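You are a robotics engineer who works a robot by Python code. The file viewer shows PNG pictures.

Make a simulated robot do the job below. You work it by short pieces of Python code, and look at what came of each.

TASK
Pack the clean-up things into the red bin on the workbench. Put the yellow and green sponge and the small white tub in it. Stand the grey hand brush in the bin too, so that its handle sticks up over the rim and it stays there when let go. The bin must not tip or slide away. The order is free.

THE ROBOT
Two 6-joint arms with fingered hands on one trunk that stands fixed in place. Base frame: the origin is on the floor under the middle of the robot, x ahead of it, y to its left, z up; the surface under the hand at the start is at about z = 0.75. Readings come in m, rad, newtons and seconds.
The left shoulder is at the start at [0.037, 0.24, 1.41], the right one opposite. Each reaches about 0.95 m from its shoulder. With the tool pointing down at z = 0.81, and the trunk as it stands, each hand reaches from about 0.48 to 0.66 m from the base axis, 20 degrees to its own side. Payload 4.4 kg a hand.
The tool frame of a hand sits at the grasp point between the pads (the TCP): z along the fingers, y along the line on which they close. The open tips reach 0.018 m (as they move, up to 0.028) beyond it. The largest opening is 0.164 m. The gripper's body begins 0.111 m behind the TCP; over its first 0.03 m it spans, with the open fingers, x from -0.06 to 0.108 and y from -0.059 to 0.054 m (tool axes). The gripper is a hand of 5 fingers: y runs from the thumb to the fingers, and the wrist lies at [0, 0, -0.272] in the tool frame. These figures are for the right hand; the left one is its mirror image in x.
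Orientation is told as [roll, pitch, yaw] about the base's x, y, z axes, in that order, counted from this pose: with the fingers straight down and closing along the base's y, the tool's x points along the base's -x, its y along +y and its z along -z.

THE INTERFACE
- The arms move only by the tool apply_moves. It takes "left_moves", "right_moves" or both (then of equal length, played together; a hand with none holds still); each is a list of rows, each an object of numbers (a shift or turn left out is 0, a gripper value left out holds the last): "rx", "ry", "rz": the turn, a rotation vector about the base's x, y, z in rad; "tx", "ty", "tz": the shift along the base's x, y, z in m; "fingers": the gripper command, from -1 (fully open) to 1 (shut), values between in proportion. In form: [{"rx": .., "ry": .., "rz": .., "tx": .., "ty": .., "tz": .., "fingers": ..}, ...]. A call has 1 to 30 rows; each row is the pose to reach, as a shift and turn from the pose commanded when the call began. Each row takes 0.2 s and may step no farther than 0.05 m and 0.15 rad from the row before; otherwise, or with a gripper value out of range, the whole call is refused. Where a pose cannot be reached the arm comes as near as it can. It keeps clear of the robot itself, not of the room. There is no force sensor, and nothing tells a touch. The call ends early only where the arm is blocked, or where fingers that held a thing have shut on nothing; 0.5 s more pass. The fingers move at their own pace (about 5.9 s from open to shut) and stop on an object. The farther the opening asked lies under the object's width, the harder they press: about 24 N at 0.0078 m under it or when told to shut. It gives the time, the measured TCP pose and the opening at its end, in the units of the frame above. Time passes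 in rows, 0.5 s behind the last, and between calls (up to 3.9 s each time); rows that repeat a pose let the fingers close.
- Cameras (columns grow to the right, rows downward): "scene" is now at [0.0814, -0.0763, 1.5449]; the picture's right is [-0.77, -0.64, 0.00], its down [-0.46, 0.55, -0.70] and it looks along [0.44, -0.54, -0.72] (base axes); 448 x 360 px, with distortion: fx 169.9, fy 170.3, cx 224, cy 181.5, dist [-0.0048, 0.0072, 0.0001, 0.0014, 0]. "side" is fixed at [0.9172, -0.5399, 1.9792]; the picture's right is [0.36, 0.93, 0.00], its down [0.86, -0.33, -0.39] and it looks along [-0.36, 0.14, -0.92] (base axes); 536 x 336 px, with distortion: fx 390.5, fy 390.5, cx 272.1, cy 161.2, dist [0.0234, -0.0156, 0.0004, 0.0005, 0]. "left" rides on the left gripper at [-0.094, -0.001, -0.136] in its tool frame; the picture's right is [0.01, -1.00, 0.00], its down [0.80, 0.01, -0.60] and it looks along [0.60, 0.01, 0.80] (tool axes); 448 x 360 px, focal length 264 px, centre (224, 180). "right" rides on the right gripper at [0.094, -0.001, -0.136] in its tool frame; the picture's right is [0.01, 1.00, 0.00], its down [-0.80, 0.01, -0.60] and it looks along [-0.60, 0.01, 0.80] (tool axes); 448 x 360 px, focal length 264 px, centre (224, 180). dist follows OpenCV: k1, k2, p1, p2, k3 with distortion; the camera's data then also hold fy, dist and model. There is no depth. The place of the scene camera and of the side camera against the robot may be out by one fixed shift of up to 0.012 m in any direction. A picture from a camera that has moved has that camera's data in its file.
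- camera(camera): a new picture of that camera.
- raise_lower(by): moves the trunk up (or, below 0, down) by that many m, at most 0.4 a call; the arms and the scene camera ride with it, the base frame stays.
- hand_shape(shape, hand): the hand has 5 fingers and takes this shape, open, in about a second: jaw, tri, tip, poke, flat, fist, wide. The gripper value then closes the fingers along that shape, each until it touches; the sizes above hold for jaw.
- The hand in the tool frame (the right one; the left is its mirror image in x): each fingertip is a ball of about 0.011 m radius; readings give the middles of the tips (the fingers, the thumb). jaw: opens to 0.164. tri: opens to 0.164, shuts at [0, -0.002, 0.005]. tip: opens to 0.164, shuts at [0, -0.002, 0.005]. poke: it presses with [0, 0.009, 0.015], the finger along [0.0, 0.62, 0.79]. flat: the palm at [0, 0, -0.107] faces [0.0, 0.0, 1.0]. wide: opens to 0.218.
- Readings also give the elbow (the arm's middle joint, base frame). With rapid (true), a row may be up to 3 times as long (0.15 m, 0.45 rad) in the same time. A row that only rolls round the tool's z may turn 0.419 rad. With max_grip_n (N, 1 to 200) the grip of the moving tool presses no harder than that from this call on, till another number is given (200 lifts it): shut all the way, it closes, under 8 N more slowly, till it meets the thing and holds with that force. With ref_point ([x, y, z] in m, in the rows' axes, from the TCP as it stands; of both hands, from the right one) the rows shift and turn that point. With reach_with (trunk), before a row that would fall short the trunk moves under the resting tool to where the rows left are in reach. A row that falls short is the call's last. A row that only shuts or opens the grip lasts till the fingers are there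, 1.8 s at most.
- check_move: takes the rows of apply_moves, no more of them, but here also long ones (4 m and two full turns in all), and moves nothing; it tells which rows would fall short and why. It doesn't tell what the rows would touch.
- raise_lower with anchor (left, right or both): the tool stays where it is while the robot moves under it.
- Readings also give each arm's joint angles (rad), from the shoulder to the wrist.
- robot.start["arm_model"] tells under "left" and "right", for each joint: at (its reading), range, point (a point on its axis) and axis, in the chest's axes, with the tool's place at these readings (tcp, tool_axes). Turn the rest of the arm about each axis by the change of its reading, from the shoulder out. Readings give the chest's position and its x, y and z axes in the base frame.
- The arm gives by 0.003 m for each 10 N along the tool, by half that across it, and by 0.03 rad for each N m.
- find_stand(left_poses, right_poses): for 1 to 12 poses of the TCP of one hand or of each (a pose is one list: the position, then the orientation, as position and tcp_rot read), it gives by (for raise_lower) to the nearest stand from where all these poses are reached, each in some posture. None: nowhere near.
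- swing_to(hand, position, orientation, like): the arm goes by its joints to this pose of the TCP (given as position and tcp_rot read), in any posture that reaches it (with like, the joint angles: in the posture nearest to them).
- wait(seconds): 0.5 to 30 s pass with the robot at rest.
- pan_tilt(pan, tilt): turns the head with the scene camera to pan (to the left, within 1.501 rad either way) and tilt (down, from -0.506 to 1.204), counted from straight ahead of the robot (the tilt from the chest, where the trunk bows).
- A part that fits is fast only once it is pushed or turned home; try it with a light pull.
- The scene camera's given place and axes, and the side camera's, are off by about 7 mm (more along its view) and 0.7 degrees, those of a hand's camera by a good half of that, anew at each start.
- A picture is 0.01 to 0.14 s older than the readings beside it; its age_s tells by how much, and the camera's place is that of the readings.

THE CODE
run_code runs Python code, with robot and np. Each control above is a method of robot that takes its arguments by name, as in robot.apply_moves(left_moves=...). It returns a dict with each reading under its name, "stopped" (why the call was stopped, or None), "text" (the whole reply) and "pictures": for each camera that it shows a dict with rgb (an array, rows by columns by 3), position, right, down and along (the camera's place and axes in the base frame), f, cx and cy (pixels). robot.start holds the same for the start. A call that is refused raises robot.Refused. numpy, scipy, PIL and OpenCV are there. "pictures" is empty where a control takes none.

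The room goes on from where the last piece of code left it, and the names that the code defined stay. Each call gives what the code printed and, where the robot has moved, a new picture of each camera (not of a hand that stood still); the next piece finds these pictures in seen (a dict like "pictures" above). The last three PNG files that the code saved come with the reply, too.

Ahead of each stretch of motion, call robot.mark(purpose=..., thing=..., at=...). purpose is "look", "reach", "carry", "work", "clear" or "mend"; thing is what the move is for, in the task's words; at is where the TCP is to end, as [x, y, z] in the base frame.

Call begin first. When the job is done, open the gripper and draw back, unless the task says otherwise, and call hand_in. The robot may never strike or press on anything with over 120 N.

Request:
begin()

```text
The code runs in /workdir/runs/start0.
time_s: 0.0
left_position: [0.6535, 0.2418, 0.9674]
left_tcp_rot: [0.001, 0.002, -0.001]
left_width: 0.1637
left_shape: jaw
left_fingertips: [[-0.0433, 0.0931, 0.0054], [-0.0136, 0.0931, 0.0057], [0.0144, 0.0929, 0.0057], [0.0425, 0.0929, 0.0059], [0.0002, -0.0966, 0.0028]]
left_joint angles: [0.855, 0.22, 0.0, 0.962, 0.253, -1.787, 1.689]
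left_elbow: [0.3209, 0.2752, 1.1995]
right_position: [0.4344, -0.4879, 1.1108]
right_tcp_rot: [0.002, 0.004, 0.001]
right_width: 0.1639
right_shape: jaw
right_fingertips: [[0.0432, 0.0932, 0.0069], [0.0138, 0.0925, 0.0064], [-0.0139, 0.0926, 0.0068], [-0.0426, 0.0936, 0.0078], [-0.0001, -0.0962, 0.0031]]
right_joint angles: [0.305, 1.141, 0.0, 1.813, -1.909, 1.948, 1.901]
right_elbow: [0.1267, -0.5567, 1.2747]
trunk travel left (down, up): [-0.654, 0.087]
chest position: [0.0096, -0.0021, 1.4011]
chest axes: [[1.0, 0.0002, -0.0081], [-0.0002, 1.0, 0.0021], [0.0081, -0.0021, 1.0]]
head pan, tilt: [-0.878, 0.794]
at 0 s; pictures: scene, right, left, side
```

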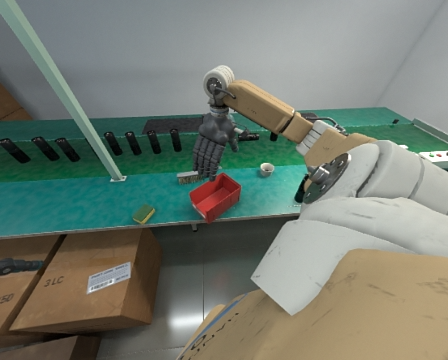

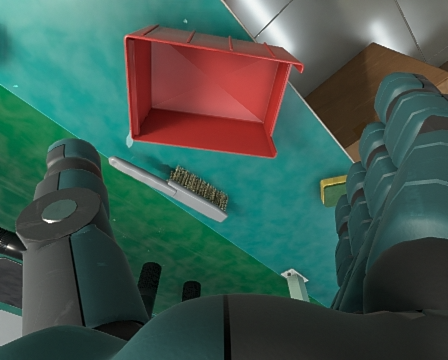

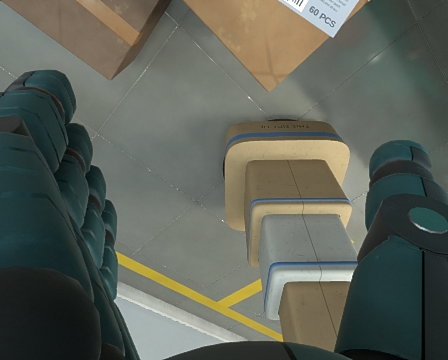

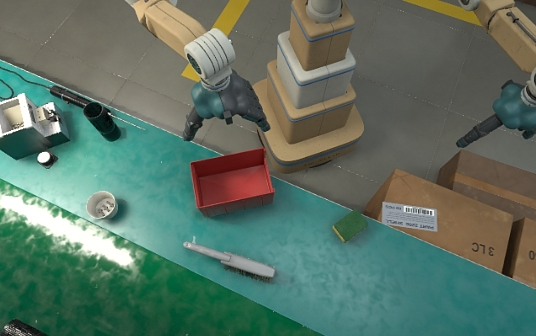

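```python
import cv2, json
from PIL import Image
S=robot.start
print({k:(v if k not in('pictures','text') else '..') for k,v in S.items()})
P0=S['pictures']
for k,p in P0.items():
    print(k,{a:b for a,b in p.items() if a!='rgb'})
def crop(p,x0,y0,x1,y1,s,name,grid=10):
    im=p['rgb'][y0:y1,x0:x1]
    im=cv2.resize(im,None,fx=s,fy=s,interpolation=cv2.INTER_CUBIC).copy()
    if grid:
        for x in range((x0//grid+1)*grid,x1,grid):
            X=int((x-x0+.5)*s); cv2.line(im,(X,0),(X,6),(255,255,0),1); cv2.putText(im,str(x),(X-10,18),0,0.35,(255,255,0),1)
        for y in range((y0//grid+1)*grid,y1,grid):
            Y=int((y-y0+.5)*s); cv2.line(im,(0,Y),(6,Y),(255,255,0),1); cv2.putText(im,str(y),(8,Y+4),0,0.35,(255,255,0),1)
    if name: Image.fromarray(im).save(name)
    return im
crop(P0['side'],170,135,300,295,7,'a.png')
crop(P0['right'],90,10,360,240,4,'b.png')
crop(P0['scene'],120,140,300,240,6,'c.png')
```

```text
{'stopped': None, 'text': '..', 'time_s': 0.0, 'left_position': [0.6535, 0.2418, 0.9674], 'left_tcp_rot': [0.001, 0.002, -0.001], 'left_width': 0.1637, 'left_shape': 'jaw', 'left_fingertips': [[-0.0433, 0.0931, 0.0054], [-0.0136, 0.0931, 0.0057], [0.0144, 0.0929, 0.0057], [0.0425, 0.0929, 0.0059], [0.0002, -0.0966, 0.0028]], 'left_joint angles': [0.855, 0.22, 0.0, 0.962, 0.253, -1.787, 1.689], 'left_elbow': [0.3209, 0.2752, 1.1995], 'right_position': [0.4344, -0.4879, 1.1108], 'right_tcp_rot': [0.002, 0.004, 0.001], 'right_width': 0.1639, 'right_shape': 'jaw', 'right_fingertips': [[0.0432, 0.0932, 0.0069], [0.0138, 0.0925, 0.0064], [-0.0139, 0.0926, 0.0068], [-0.0426, 0.0936, 0.0078], [-0.0001, -0.0962, 0.0031]], 'right_joint angles': [0.305, 1.141, 0.0, 1.813, -1.909, 1.948, 1.901], 'right_elbow': [0.1267, -0.5567, 1.2747], 'trunk travel left (down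, up)': [-0.654, 0.087], 'chest position': [0.0096, -0.0021, 1.4011], 'chest axes': [[1.0, 0.0002, -0.0081], [-0.0002, 1.0, 0.0021], [0.0081, -0.0021, 1.0]], 'head pan, tilt': [-0.878, 0.794], 'pictures': '..', 'arm_model': {'left': {'at': [0.85539, 0.22009, 0.0, 0.96237, 0.25342, -1.78704, 1.69018], 'range': [[-1.15192, 2.96706], [-0.40143, 2.56563], [0.0, 0.0], [0.03491, 2.51327], [-2.86234, 2.86234], [-2.00713, 2.00713], [-3.00197, 3.00197]], 'point': [[0.0109, 0.1733, 0.0008], [0.0269, 0.2432, 0.0077], [0.1072, 0.2554, -0.0605], [0.3145, 0.2772, -0.1974], [0.4232, 0.2719, -0.2027], [0.6378, 0.2462, -0.1522], [0.6385, 0.2461, -0.2072]], 'axis': [[0.0019, -0.956, -0.2935], [0.6512, -0.2216, 0.7258], [0.0, 0.0, 0.0], [-0.0587, -0.9683, -0.2429], [-0.9668, 0.1158, -0.2278], [-0.1192, -0.9929, 0.0013], [-0.0134, 0.0029, 0.9999]], 'slides': [False, False, False, False, False, False, False], 'tcp': [0.6414, 0.2454, -0.4241], 'tool_axes': [[-0.9999, 0.0001, -0.0134], [0.0002, 1.0, -0.0029], [0.0134, -0.0029, -0.9999]]}, 'right': {'at': [0.30526, 1.14145, 0.0, 1.81357, -1.90956, 1.94709, 1.90084], 'range': [[-1.15192, 2.96706], [-0.40143, 2.56563], [0.0, 0.0], [0.03491, 2.51327], [-2.86234, 2.86234], [-2.00713, 2.00713], [-3.00197, 3.00197]], 'point': [[0.0109, -0.1675, 0.0015], [0.0173, -0.2392, 0.0026], [0.0388, -0.3347, -0.0381], [0.1183, -0.555, -0.124], [0.2229, -0.5496, -0.094], [0.4171, -0.4823, -0.0104], [0.4178, -0.4824, -0.0654]], 'axis': [[-0.0019, -0.9547, 0.2975], [-0.9519, -0.0894, -0.293], [0.0, 0.0, 0.0], [-0.2297, -0.4247, 0.8757], [0.8752, 0.3034, 0.3767], [-0.3251, 0.9457, -0.0062], [0.0114, -0.0027, -0.9999]], 'slides': [False, False, False, False, False, False, False], 'tcp': [0.4202, -0.483, -0.2823], 'tool_axes': [[-0.9999, -0.0011, -0.0114], [-0.0011,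 1.0, -0.0027], [0.0114, -0.0027, -0.9999]]}}}
scene {'position': array([ 0.0814, -0.0763,  1.5449]), 'right': array([-0.7687, -0.6395,  0.0036]), 'down': array([-0.4605,  0.5495, -0.6971]), 'along': array([ 0.4438, -0.5376, -0.7169]), 'f': 169.9, 'cx': 224.0, 'cy': 181.5, 'fy': 170.3, 'dist': array([-0.0048,  0.0072,  0.0001,  0.0014,  0.    ]), 'model': 'radial', 'age_s': 0.112}
right {'position': array([ 0.3414, -0.4888,  1.245 ]), 'right': array([-1.360e-02,  9.999e-01,  8.000e-04]), 'down': array([0.8016, 0.0105, 0.5977]), 'along': array([ 0.5977,  0.0088, -0.8017]), 'f': 263.8, 'cx': 224.0, 'cy': 180.0, 'age_s': 0.107}
left {'position': array([0.7479, 0.2401, 1.1039]), 'right': array([-0.0111, -0.9999, -0.0012]), 'down': array([-0.8007,  0.0082,  0.5991]), 'along': array([-0.599 ,  0.0077, -0.8007]), 'f': 263.8, 'cx': 224.0, 'cy': 180.0, 'age_s': 0.116}
side {'position': array([ 0.9172, -0.5399,  1.9792]), 'right': array([0.3587, 0.9334, 0.    ]), 'down': array([ 0.8604, -0.3307, -0.3878]), 'along': array([-0.362 ,  0.1391, -0.9218]), 'f': 390.5, 'cx': 272.1, 'cy': 161.2, 'fy': 390.5, 'dist': array([ 0.0234, -0.0156,  0.0004,  0.0005,  0.    ]), 'model': 'radial', 'age_s': 0.117}
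at 0 s; pictures: a.png, b.png, c.png
```

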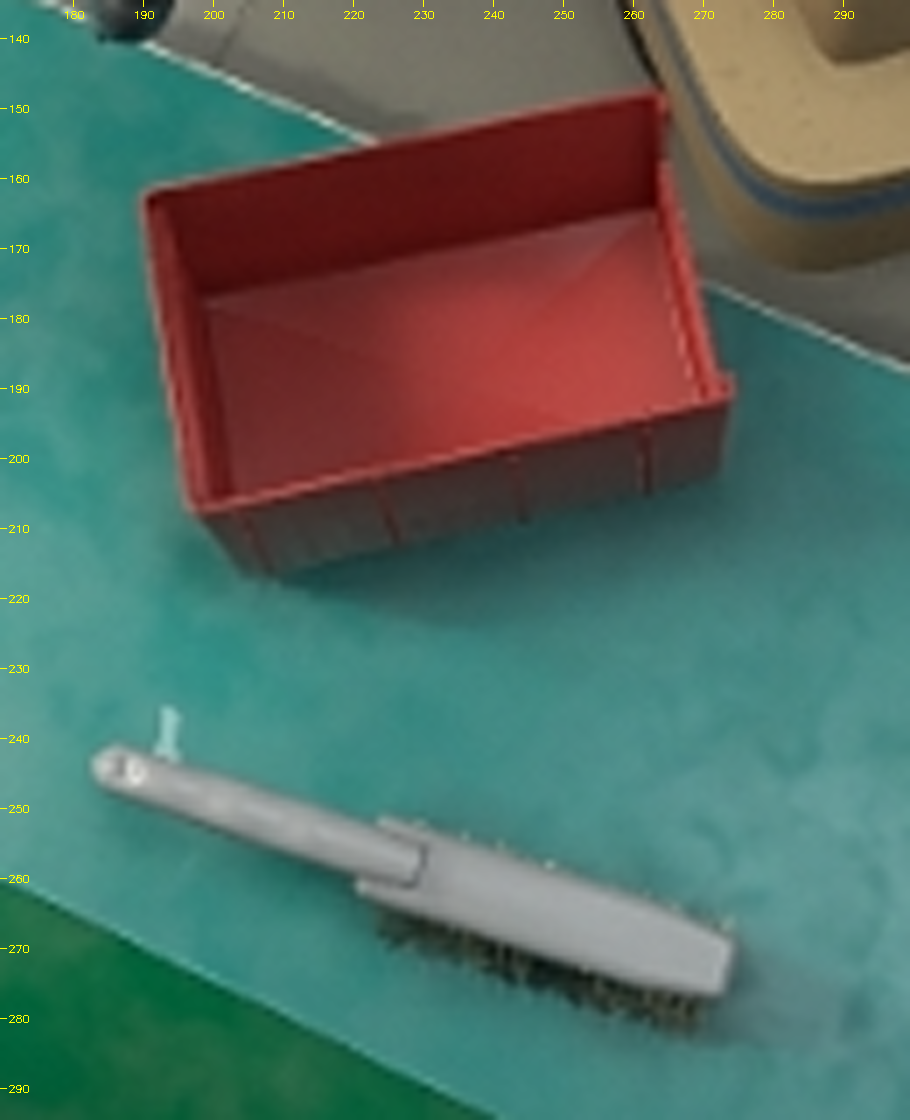

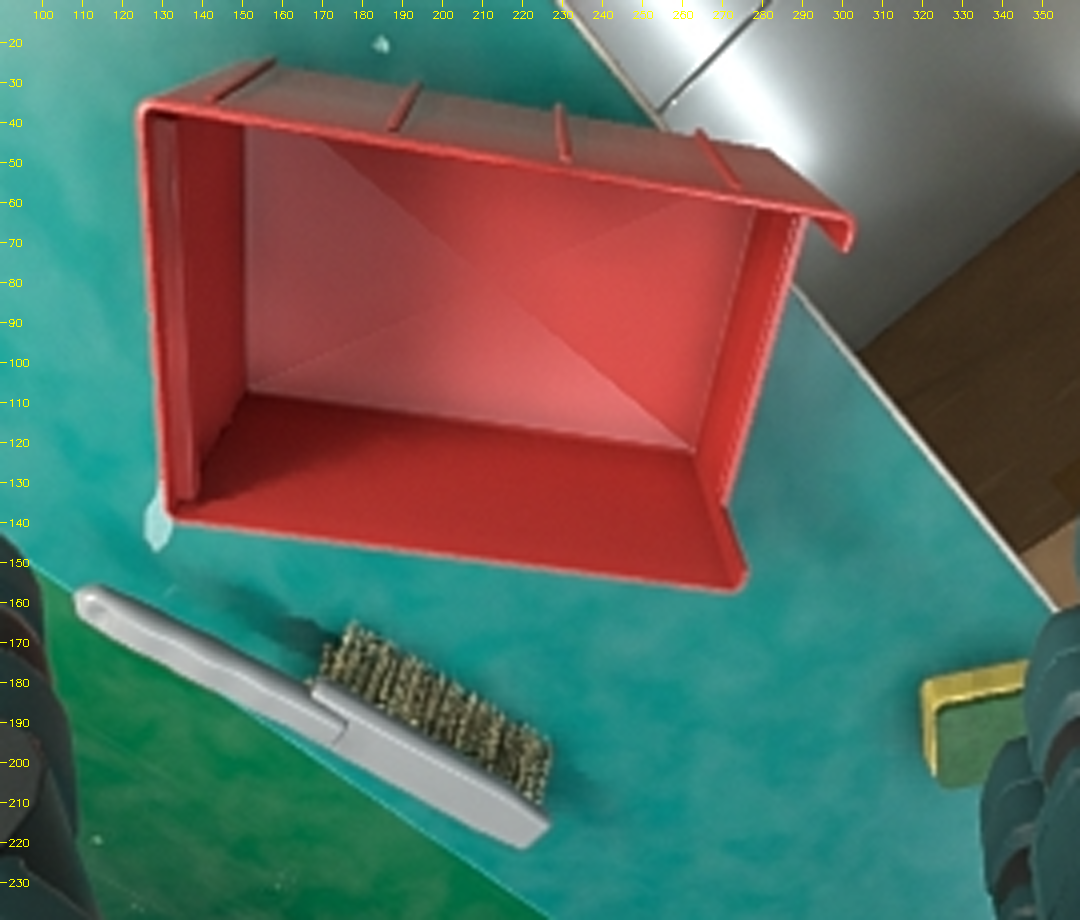

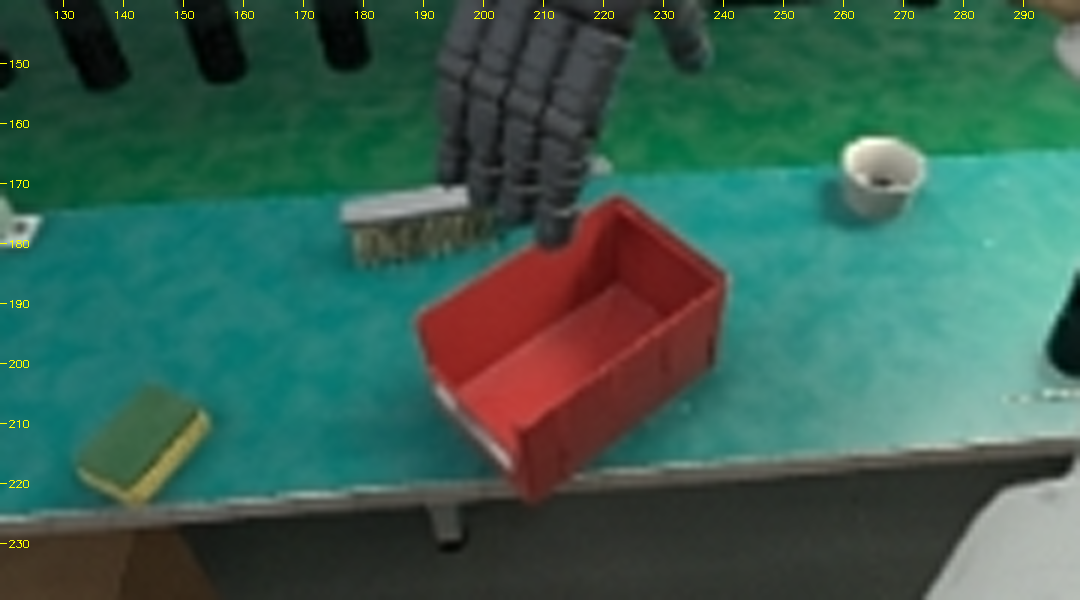

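```python
from scipy.spatial.transform import Rotation as Rot
from scipy.optimize import least_squares
np.set_printoptions(precision=4,suppress=True,linewidth=150)
def KD(p):
    K=np.array([[p['f'],0,p['cx']],[0,p.get('fy',p['f']),p['cy']],[0,0,1.]])
    return K,np.array(p.get('dist',np.zeros(5)),float)
def RM(p): return np.array([p['right'],p['down'],p['along']],float)
def ray(p,uv):
    K,D=KD(p)
    x=cv2.undistortPoints(np.array([[uv]],float),K,D)[0,0]
    d=RM(p).T@np.array([x[0],x[1],1]); return np.array(p['position']),d/np.linalg.norm(d)
def proj(p,X):
    X=np.atleast_2d(np.array(X,float)); K,D=KD(p)
    Y=(X-p['position'])@RM(p).T
    return cv2.projectPoints(Y,np.zeros(3),np.zeros(3),K,D)[0][:,0]
def onz(p,uv,z):
    o,d=ray(p,uv); return o+d*(z-o[2])/d[2]
def tri(obs):
    A=np.zeros((3,3));b=np.zeros(3)
    for p,uv in obs:
        o,d=ray(p,uv);M=np.eye(3)-np.outer(d,d);A+=M;b+=M@o
    X=np.linalg.solve(A,b)
    return X,[np.round(proj(p,X)[0]-uv,1) for p,uv in obs]
sd,rt,sc=P0['side'],P0['right'],P0['scene']
fa=lambda x,y:(170+x/7-.5,135+y/7-.5)
fb=lambda x,y:(90+x/4-.5,10+y/4-.5)
fc=lambda x,y:(120+x/6-.5,140+y/6-.5)
pts={'rim back near':[(sd,fa(146,197)),(rt,fb(143,106)),(sc,fc(728,277))],
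'rim back far':[(sd,fa(194,513)),(rt,fb(170,517)),(sc,fc(617,198))],
'rim front far':[(sd,fa(731,400)),(rt,fb(742,588)),(sc,fc(417,318))],
'rim front near':[(sd,fa(662,93)),(rt,fb(852,220)),(sc,fc(525,430))],
'floor back far':[(rt,fb(247,390)),(sc,fc(619,284))],
'low front far':[(rt,fb(724,505)),(sc,fc(436,380))],
'brush handle end':[(sd,fa(95,764)),(rt,fb(77,597)),(sc,fc(611,163))],
'brush tip a':[(sd,fa(735,940)),(rt,fb(549,826)),(sc,fc(342,214))],
'brush tip b':[(sd,fa(722,992)),(rt,fb(527,850)),(sc,fc(342,204))],
'brush neck':[(sd,fa(422,867)),(rt,fb(341,735))],
'spot':[(sd,fa(168,735)),(rt,fb(157,522))],
}
for k,o in pts.items(): print(k,*tri(o))
crop(sd,70,175,135,235,12,'a.png',5)
crop(sd,320,195,385,255,12,'b.png',5)
crop(sd,0,40,220,260,4,'c.png',20)
```

```text
rim back near [ 0.3997 -0.608   0.8811] [array([-0.1, -0.4]), array([1.3, 4.6]), array([0.7, 0.4])]
rim back far [ 0.5437 -0.6291  0.8754] [array([0.4, 0.1]), array([1.1, 3. ]), array([0.9, 0.3])]
rim front far [ 0.5766 -0.4014  0.874 ] [array([ 0.6, -0.3]), array([-0.5,  4.1]), array([1. , 0.9])]
rim front near [ 0.4307 -0.3804  0.8714] [array([-0.2,  0.1]), array([1.2, 3.3]), array([0.8, 0.4])]
floor back far [ 0.5342 -0.6202  0.7673] [array([1.4, 2.7]), array([0.8, 0.3])]
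low front far [ 0.5694 -0.3983  0.8017] [array([0.1, 0.7]), array([0.2, 0.1])]
brush handle end [ 0.6156 -0.703   0.8263] [array([ 0.4, -0.2]), array([-0.4,  3.9]), array([0.7, 0.8])]
brush tip a [ 0.7794 -0.4759  0.8139] [array([1.2, 0.2]), array([0.1, 4.6]), array([1.6, 1.2])]
brush tip b [ 0.7969 -0.4882  0.812 ] [array([1.3, 0.3]), array([0.2, 3.3]), array([1.4, 0.8])]
brush neck [ 0.7024 -0.5896  0.8098] [array([ 0.3, -0.1]), array([-0.4, -0. ])]
spot [ 0.5994 -0.6789  0.7662] [array([0.1, 0. ]), array([-0.1, -0. ])]
at 0 s; pictures: a.png, b.png, c.png
```

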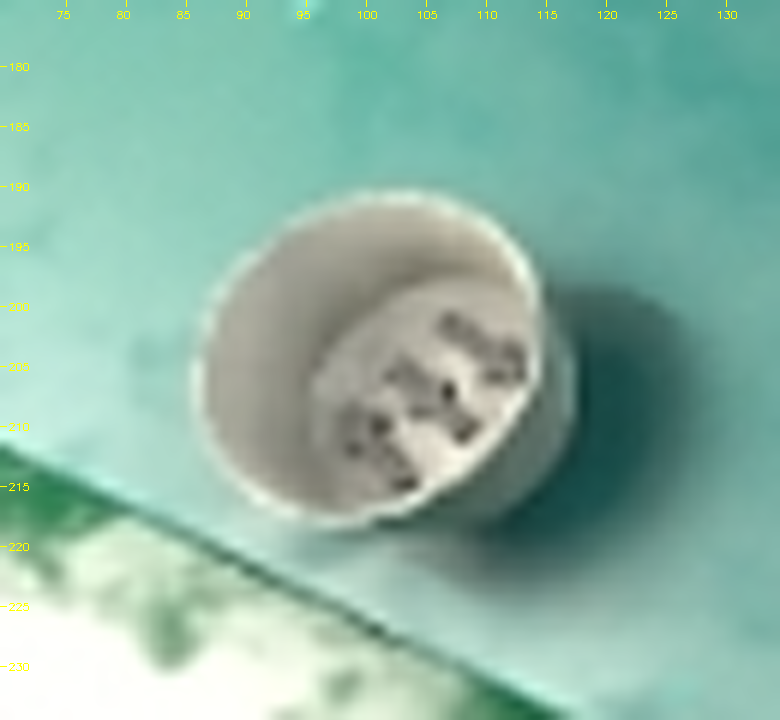

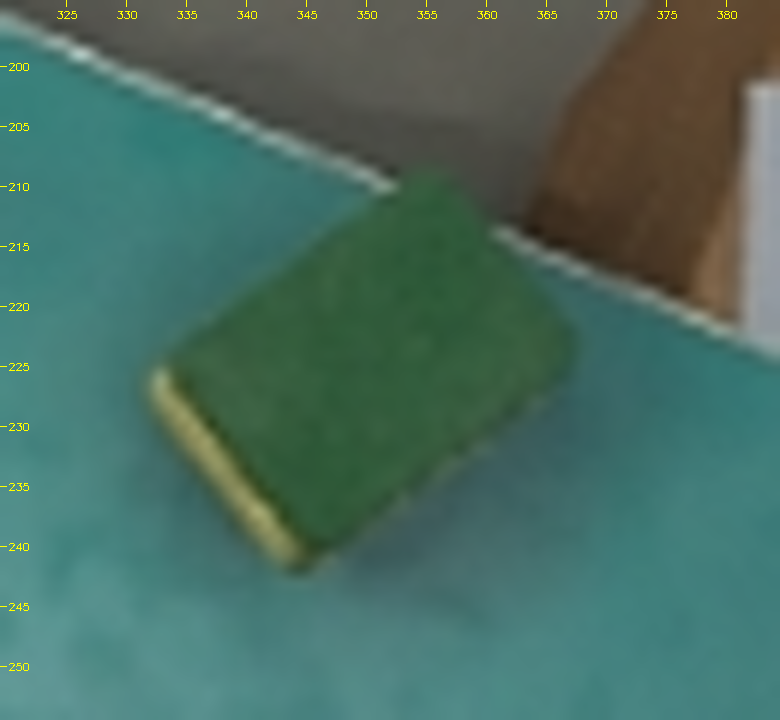

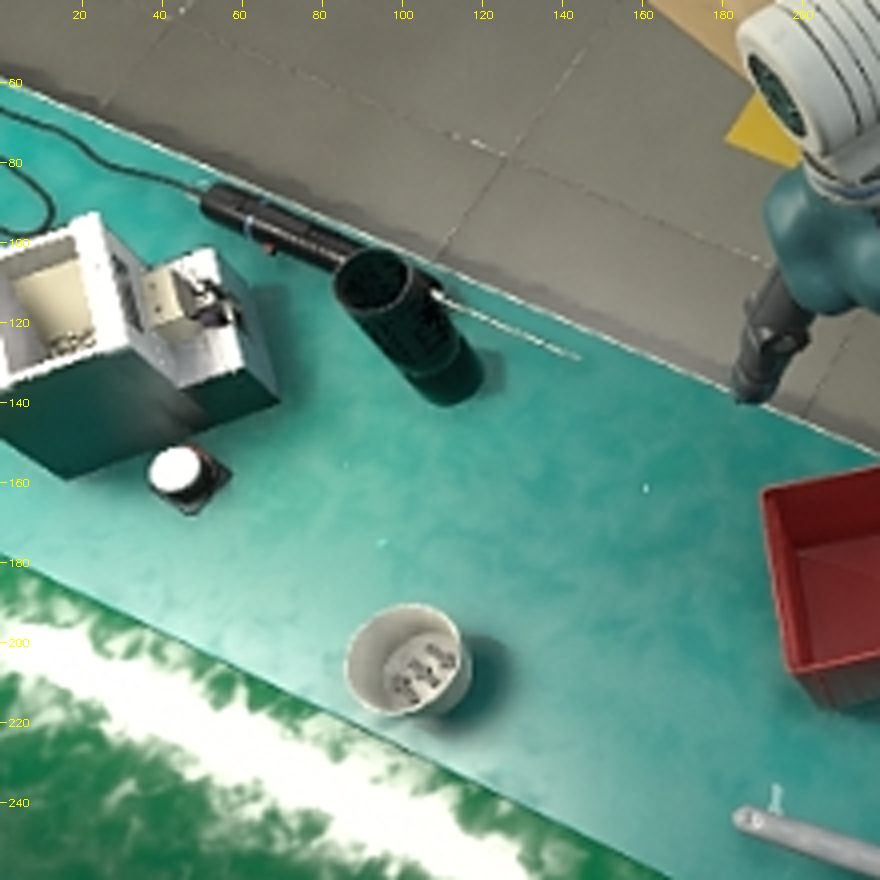

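```python
def avg(cam,n=6):
    ps=[robot.camera(camera=cam)['pictures'][cam] for _ in range(n)]
    p=dict(ps[-1]); p['rgb']=np.mean([q['rgb'].astype(float) for q in ps],0).round().astype(np.uint8); return p
sd=avg('side');sc=avg('scene');rt=avg('right')
for p in (sd,sc,rt): print(p['position'],p['along'])
im1=crop(sc,250,155,285,185,16,None,5); im2=crop(sc,125,198,160,228,16,None,5)
Image.fromarray(np.hstack([im1,im2])).save('a.png')
crop(rt,100,145,240,235,8,'b.png')
crop(sc,165,150,250,230,12,'c.png',5)
```

```text
[ 0.9172 -0.5399  1.9792] [-0.362   0.1391 -0.9218]
[ 0.0814 -0.0763  1.5449] [ 0.4438 -0.5376 -0.7169]
[ 0.3414 -0.4888  1.245 ] [ 0.5977  0.0088 -0.8017]
at 0 s; pictures: a.png, b.png, c.png
```

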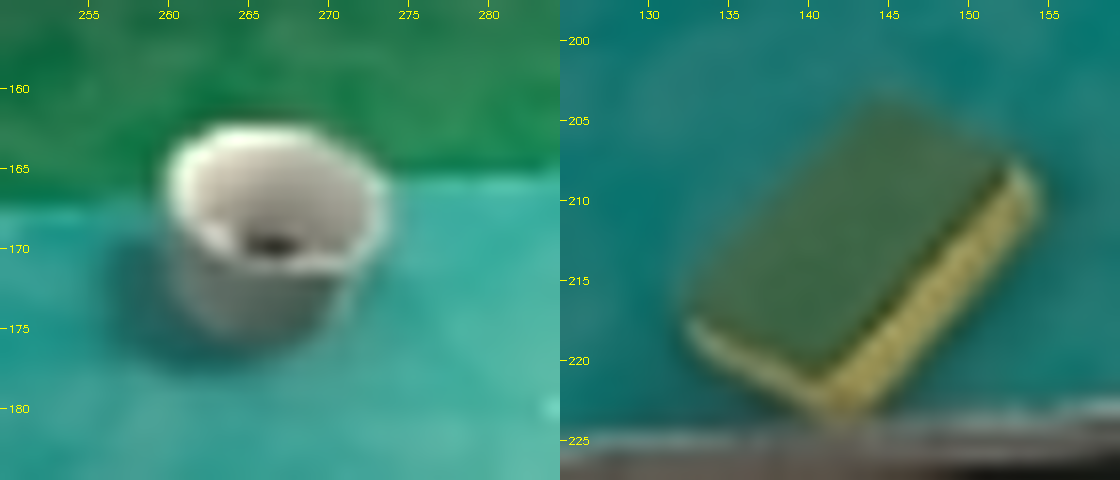

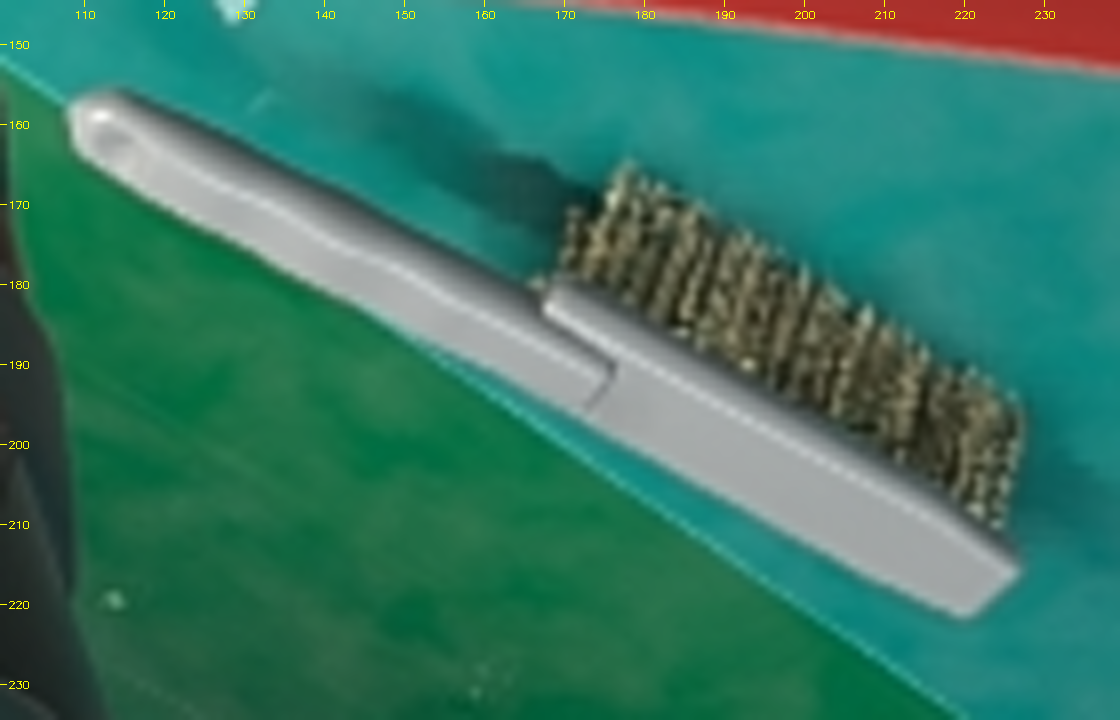

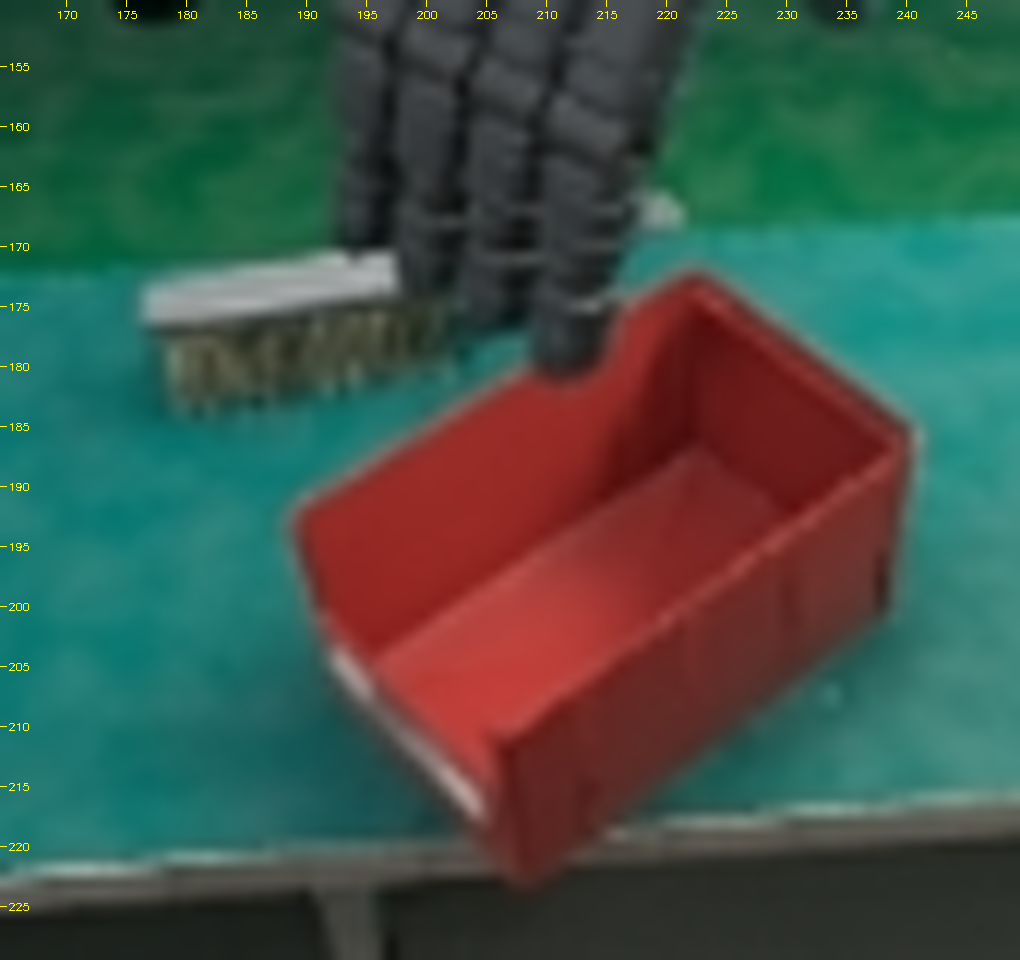

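```python
R0=np.array([[-1,0,0],[0,1,0],[0,0,-1.]])
def toolR(rpy): return Rot.from_euler('xyz',rpy).as_matrix()@R0
def toRPY(R): return Rot.from_matrix(R@R0.T).as_euler('xyz')
def tips(st,h): return np.array(st[h+'_position'])+np.array(st[h+'_fingertips'])@toolR(st[h+'_tcp_rot']).T
def over(p,box,s,X,name,r=0.011,grid=10,lines=()):
    im=crop(p,*box,s,None,grid)
    f=lambda x:(proj(p,x)[0]+.5-box[:2])*s
    for x in X:
        uv=f(x); d=(np.array(x)-p['position'])@p['along']
        cv2.circle(im,tuple(int(round(v)) for v in uv),max(1,int(r*p['f']/d*s)),(255,0,255),1)
    for L in lines:
        cv2.polylines(im,[np.array([f(x) for x in L]).round().astype(np.int32)],False,(255,255,0),1,cv2.LINE_AA)
    if name: Image.fromarray(im).save(name)
    return im
TR,TL=tips(S,'right'),tips(S,'left')
im1=over(sd,(175,70,285,150),6,TR,None); im2=over(sd,(446,80,536,160),6,TL,None)
Image.fromarray(np.hstack([im1,im2])).save('a.png')
over(sc,(180,110,260,190),10,TR,'b.png')
over(rt,(0,0,448,360),2,TR,'c.png',grid=20)
```

```text
at 0 s; pictures: a.png, b.png, c.png
```

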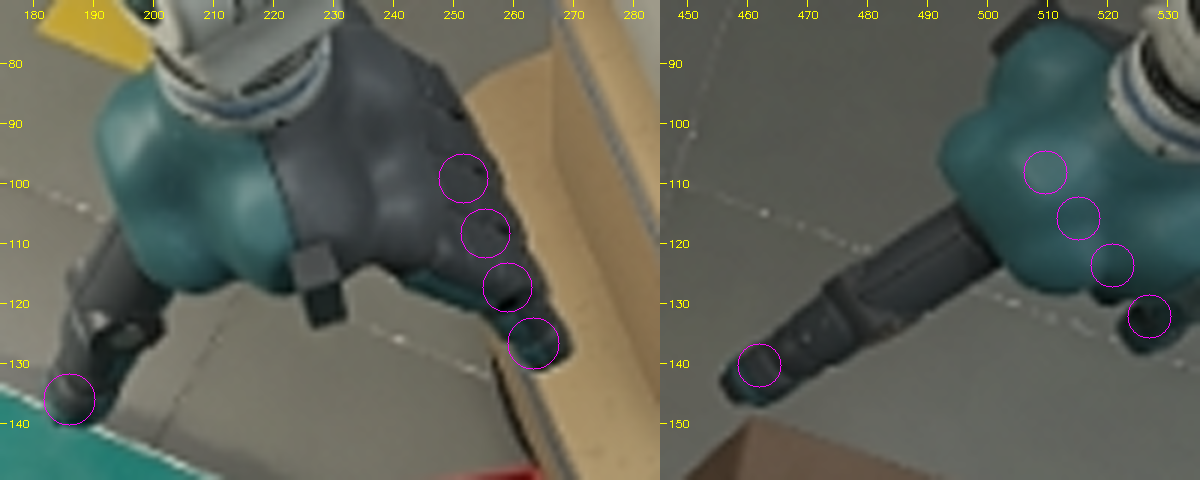

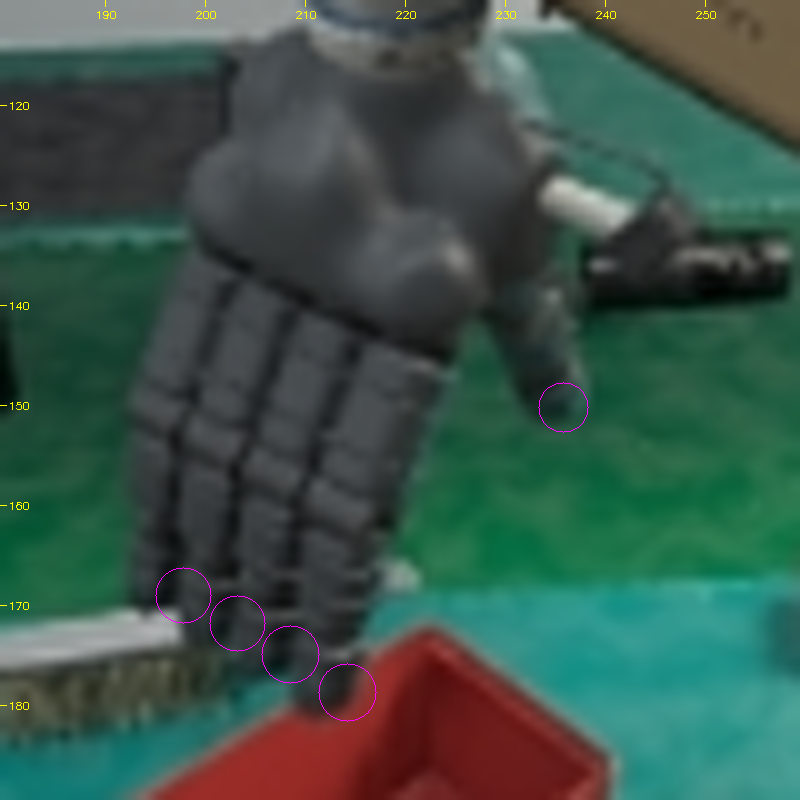

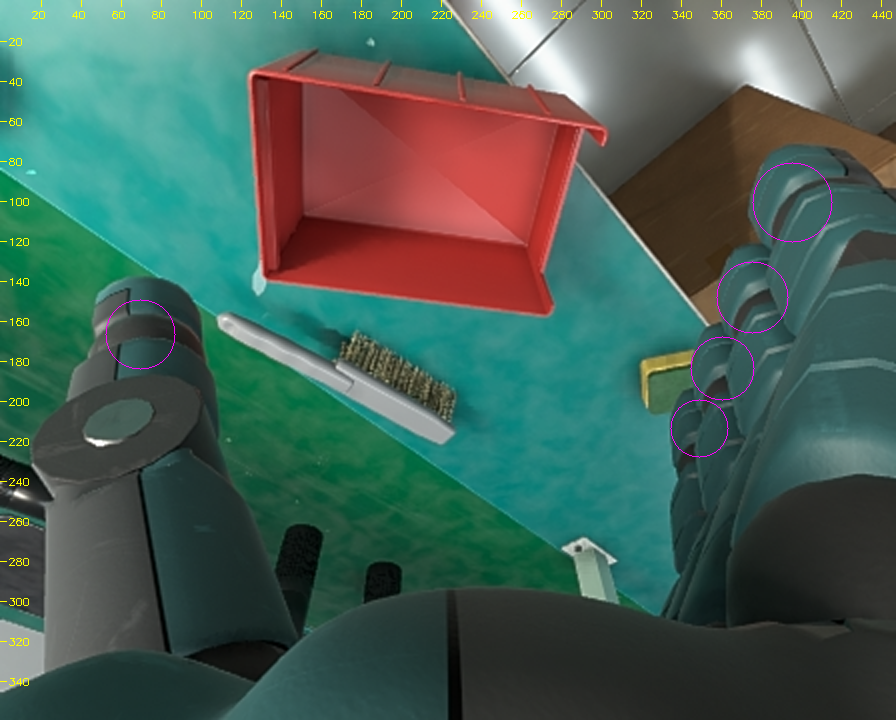

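```python
def corr(p,e):
    q=dict(p); R=RM(p); R2=Rot.from_rotvec(e[3:]).as_matrix()@R
    q['position']=np.array(p['position'])+R.T@e[:3]; q['right'],q['down'],q['along']=R2; return q
def mk(x0,y0,s): return lambda x,y:(x0+x/s-.5,y0+y/s-.5)
fc2=mk(165,150,12); fb2=mk(100,145,8); fsp=mk(320,195,12); fsc=mk(125,198,16); ftb=mk(70,175,12); ftc=mk(250,155,16)
views={'sd':('side',sd),'sc':('scene',sc),'rt':('right',rt)}
OBS={'rbn':{'sd':fa(146,196),'rt':fb(143,105),'sc':fc2(917,433)},
'rbf':{'sd':fa(194,513),'rt':fb(170,517),'sc':fc2(695,270)},
'rff':{'sd':fa(731,400),'rt':fb(740,588),'sc':fc2(291,520)},
'rfn':{'sd':fa(661,93),'rt':fb(852,220),'sc':fc2(503,745)},
'fbf':{'rt':fb(247,390),'sc':fc2(699,447)},
'fff':{'rt':fb(695,452),'sc':fc2(372,665)},
'fbn':{'sd':fa(202,298)},
'bend':{'sd':fa(93,763),'rt':fb2(68,108),'sc':fc2(684,210)},
'bta':{'sd':fa(735,940),'rt':fb2(1022,572),'sc':fc2(142,312)},
'btb':{'sd':fa(722,994),'rt':fb2(968,622),'sc':fc2(142,290)},
'bneck':{'sd':fa(422,867),'rt':fb2(603,390)},
'spot':{'sd':fa(168,735),'rt':fb(157,520)},
'spot2':{'rt':fb(381,44),'sc':fc2(833,695)},
'sp1':{'sd':fsp(163,366),'sc':fsc(1008-560,162),'rt':fb(937,708)},
'sp2':{'sd':fsp(315,560),'sc':fsc(880-560,88),'rt':fb(940,788)},
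'sp3':{'sd':fsp(585,350),'sc':fsc(685-560,310)},
'sp4':{'sd':fsp(435,158),'sc':fsc(815-560,383)},
'tub':{'sd':ftb(367,358),'sc':ftc(278,197)},
'spot3':{'sd':(646/4-.5,40+488/4-.5)},
}
FIX=[('sd',TR[4],mk(175,70,6)(76,402)),('sd',TR[3],mk(175,70,6)(541,345)),('sd',TL[4],mk(446,80,6)(747-660,381)),('sd',TL[0],mk(446,80,6)(1141-660,330)),
('sc',TR[0],mk(180,110,10)(325,688)),('sc',TR[1],mk(180,110,10)(268,648)),('sc',TR[4],mk(180,110,10)(552,392))]
names=list(OBS); cams=['side','scene','right']
def solve(extra=None,verbose=True):
    names=[k for k in OBS if len(OBS[k])>1]
    X0=np.array([tri([(views[v][1],uv) for v,uv in OBS[k].items()])[0] for k in names])
    def res(x):
        E=dict(zip(cams,x[:18].reshape(3,6))); X=dict(zip(names,x[18:].reshape(-1,3)))
        V={v:corr(p,E[c]) for v,(c,p) in views.items()}
        r=[]
        for c,(st,sr) in zip(cams,[(.008,.009),(.008,.009),(.003,.005)]): r+=list(E[c][:3]/st)+list(E[c][3:]/sr)
        for k in names:
            for v,uv in OBS[k].items(): r+=list((proj(V[v],X[k])[0]-uv)/.5)
        for v,P,uv in FIX: r+=list((proj(V[v],P)[0]-uv)/1.2)
        zs=np.array([X[k][2] for k in('rbn','rbf','rff','rfn')]); r+=list((zs-zs.mean())/.001)
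        tz=[X[k][2] for k in names if k.startswith('spot')]+[X[k][2]-.003 for k in('fbf','fff')]
        r+=list((np.array(tz)-np.mean(tz))/.002); r.append((np.mean(tz)-.75)/.01)
        zs=np.array([X['sp%d'%i][2] for i in(1,2,3,4)]); r+=list((zs-zs.mean())/.001)
        return np.array(r)
    s=least_squares(res,np.r_[np.zeros(18),X0.ravel()],loss='soft_l1',x_scale=.01)
    E=dict(zip(cams,s.x[:18].reshape(3,6))); X=dict(zip(names,s.x[18:].reshape(-1,3)))
    if verbose:
        print(s.cost)
        for c in cams: print(c,E[c])
        for k in names: print(k,X[k],[np.round(proj(corr(views[v][1],E[views[v][0]]),X[k])[0]-uv,1).tolist() for v,uv in OBS[k].items()])
    return E,X
E,X=solve()
sdc,scc,rtc=corr(sd,E['side']),corr(sc,E['scene']),corr(rt,E['right'])
for a,b in [('rbn','rbf'),('rfn','rff'),('rbn','rfn'),('rbf','rff'),('fbf','fff'),('sp1','sp2'),('sp2','sp3'),('sp4','sp3'),('sp1','sp4'),('bend','bta'),('bend','btb'),('bend','bneck')]:
    d=X[b]-X[a]; print(a,b,np.linalg.norm(d),np.degrees(np.arctan2(d[1],d[0])))
```

```text
15.72583450919743
side [-0.0004 -0.0017 -0.0094  0.0008  0.0004  0.0087]
scene [ 0.0029 -0.0016  0.0092  0.0091 -0.0058  0.0067]
right [-0.0003  0.0006 -0.0016  0.0015  0.0005 -0.0036]
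rbn [ 0.3961 -0.6126  0.8692] [[-0.2, 0.2], [0.0, 0.0], [0.1, 0.7]]
rbf [ 0.5423 -0.6331  0.8689] [[-0.1, 0.0], [0.1, 0.0], [0.0, 0.0]]
rff [ 0.5738 -0.4014  0.8687] [[0.2, -0.5], [-0.3, 0.1], [-0.2, 0.1]]
rfn [ 0.4281 -0.3812  0.8687] [[-0.1, 0.1], [0.1, -0.0], [-0.0, -0.5]]
fbf [ 0.5306 -0.6234  0.7639] [[0.1, -0.1], [0.1, -0.5]]
fff [ 0.5594 -0.4091  0.7652] [[-0.2, -0.1], [-1.6, 0.5]]
bend [ 0.6144 -0.709   0.8129] [[-0.1, -0.0], [0.0, 0.1], [-0.0, 0.3]]
bta [ 0.7786 -0.4763  0.8027] [[0.3, -0.1], [-0.2, 0.2], [0.3, 0.6]]
btb [ 0.7973 -0.4907  0.804 ] [[-0.2, 0.1], [0.4, -0.1], [0.2, -0.3]]
bneck [ 0.7049 -0.5902  0.8087] [[0.2, -0.0], [-0.1, -0.0]]
spot [ 0.6013 -0.6812  0.7614] [[0.1, 0.1], [-0.0, -0.0]]
spot2 [ 0.3894 -0.5494  0.7606] [[0.0, -0.1], [-0.3, -1.0]]
sp1 [ 0.7139 -0.2543  0.771 ] [[0.0, -0.0], [0.8, -0.1], [0.2, 0.2]]
sp2 [ 0.7746 -0.2387  0.7714] [[-0.0, 0.1], [-0.1, 0.4], [-0.0, -0.0]]
sp3 [ 0.7485 -0.149   0.7711] [[-0.2, -0.1], [-0.4, -0.1]]
sp4 [ 0.6882 -0.1629  0.7714] [[0.1, 0.1], [0.3, 0.2]]
tub [ 0.4005 -0.9208  0.7978] [[0.0, 0.0], [0.0, -0.0]]
rbn rbf 0.14771051133572752 -7.967327775938387
rfn rff 0.1470787535376378 -7.887460947235032
rbn rfn 0.2336079930078153 82.12115758602832
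rbf rff 0.2338143683600056 82.27585504579045
fbf fff 0.21621654722661382 82.33843069813567
sp1 sp2 0.06273132901781006 14.399703055331067
sp2 sp3 0.09348642707306423 106.24517619154173
sp4 sp3 0.061856397647439026 12.995669212186725
sp1 sp4 0.0949775332688518 105.6777866937841
bend bta 0.28506931553867493 54.78365360046753
bend btb 0.28503080895240945 50.03374240201012
bend bneck 0.14941630707722128 52.674464327593036
at 0 s; pictures: none, as the robot has not moved
```

```python
def vz(p,xy,uv):
    zs=np.linspace(.7,.9,401); e=[np.linalg.norm(proj(p,[xy[0],xy[1],z])[0]-uv) for z in zs]; i=np.argmin(e); return round(zs[i],4),round(e[i],2)
print('sponge bottom',vz(rtc,X['sp1'],fb(922,682)),vz(scc,X['sp1'],fsc(1042-560,210)),vz(scc,X['sp4'],fsc(850-560,425)))
print('bin bottom',vz(scc,X['rbn'],fc2(888,615)),vz(scc,X['rfn'],fc2(525,890)),vz(sdc,X['rbf'],fa(245,577)),vz(sdc,X['rff'],fa(720,472)),vz(rtc,X['rfn'],fb(770,152)))
print('low front',vz(rtc,X['rfn'],fb(803,218)),vz(rtc,X['rff'],fb(724,505)))
print('bristle',tri([(sdc,fa(700,1030)),(scc,fc2(165,385))]),tri([(rtc,fb2(1018,400)),(scc,fc2(172,415))]))
for z in (.74,.75,.76):
    print(z)
    for p,uvs in [(sdc,[fa(40,2),fa(378,143),fa(705,283),fa(910,371),fsp(0,20),fsp(395,187),fsp(780,355)]),(rtc,[fb(556,0),fb(665,130),fb(793,288),fb(1055,608)]),(scc,[fc2(0,878),fc2(470,850),fc2(620,828),fc2(1020,795)])]:
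        Q=np.array([onz(p,uv,z) for uv in uvs]); n=np.array([np.sin(np.radians(43)),-np.cos(np.radians(43))]); print('  edge',Q[:,:2]@n, Q[:,0])
rim=[ftb(*q) for q in [(195,380),(235,262),(320,205),(400,192),(490,228),(538,300),(535,375),(480,455),(410,503),(330,522),(250,497),(207,440)]]
Q=np.array([onz(sdc,uv,X['tub'][2]) for uv in rim]); s=least_squares(lambda x:np.hypot(*(Q[:,:2]-x[:2]).T)-x[2],[.4,-.92,.04]); print('tub rim',s.x,s.fun)
c=s.x
circ=lambda c,r,z:[[c[0]+r*np.cos(t),c[1]+r*np.sin(t),z] for t in np.linspace(0,2*np.pi,40)]
L=[circ(c,c[2],X['tub'][2]),circ(c,.036,.745)]
im1=over(sdc,(75,180,130,230),10,[],None,grid=5,lines=L); im2=over(scc,(252,157,282,182),20,[],None,grid=5,lines=L)
Image.fromarray(np.hstack([im1,im2])).save('a.png')
for uv in [(373,280),(445,375),(580,357),(205,200)]:
    print(uv,[onz(sdc,mk(0,40,4)(*uv),z) for z in(.75,.85,.9)])
crop(sc,270,140,380,240,8,'b.png')
```

```text
sponge bottom (np.float64(0.7445), np.float64(0.56)) (np.float64(0.742), np.float64(0.19)) (np.float64(0.7455), np.float64(0.24))
bin bottom (np.float64(0.7425), np.float64(0.66)) (np.float64(0.7535), np.float64(0.45)) (np.float64(0.754), np.float64(1.4)) (np.float64(0.7565), np.float64(1.54)) (np.float64(0.734), np.float64(2.96))
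low front (np.float64(0.831), np.float64(8.55)) (np.float64(0.796), np.float64(2.3))
bristle (array([ 0.8023, -0.4965,  0.7235]), [array([1.6, 0.2]), array([ 0.8, -0.2])]) (array([ 0.7761, -0.4761,  0.7299]), [array([0. , 0.8]), array([0.2, 0.2])])
0.74
  edge [0.6142 0.606  0.6    0.5964 0.5943 0.5897 0.5868] [0.2132 0.348  0.4749 0.5519 0.6036 0.6854 0.764 ]
  edge [0.6073 0.6041 0.6011 0.5918] [0.3756 0.4223 0.4881 0.6646]
  edge [0.5954 0.5997 0.6077 0.6162] [0.6121 0.4646 0.4212 0.2936]
0.75
  edge [0.6175 0.6093 0.6033 0.5998 0.5977 0.5932 0.5903] [0.2189 0.3526 0.4785 0.5549 0.6061 0.6873 0.7653]
  edge [0.607  0.6038 0.6008 0.5918] [0.3749 0.4206 0.4852 0.6582]
  edge [0.5895 0.5936 0.6016 0.61  ] [0.6055 0.4598 0.4169 0.2909]
0.76
  edge [0.6208 0.6127 0.6067 0.6032 0.6011 0.5967 0.5938] [0.2245 0.3571 0.482  0.5578 0.6086 0.6891 0.7665]
  edge [0.6066 0.6035 0.6006 0.5917] [0.3742 0.419  0.4823 0.6518]
  edge [0.5835 0.5876 0.5954 0.6038] [0.5989 0.4551 0.4127 0.2883]
tub rim [ 0.399  -0.9208  0.0446] [-0.0009  0.0013  0.0003 -0.0003 -0.0011  0.0004  0.0009 -0.0006 -0.0003  0.0007  0.0005 -0.0008]
(373, 280) [array([ 0.0159, -0.8923,  0.75  ]), array([ 0.0888, -0.8639,  0.85  ]), array([ 0.1253, -0.8498,  0.9   ])]
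(445, 375) [array([ 0.1339, -0.8511,  0.75  ]), array([ 0.1973, -0.8261,  0.85  ]), array([ 0.2289, -0.8136,  0.9   ])]
(580, 357) [array([ 0.1577, -0.7359,  0.75  ]), array([ 0.2192, -0.7201,  0.85  ]), array([ 0.2499, -0.7123,  0.9   ])]
(205, 200) [array([-0.1224, -1.021 ,  0.75  ]), array([-0.0383, -0.9822,  0.85  ]), array([ 0.0037, -0.9628,  0.9   ])]
at 0 s; pictures: a.png, b.png
```

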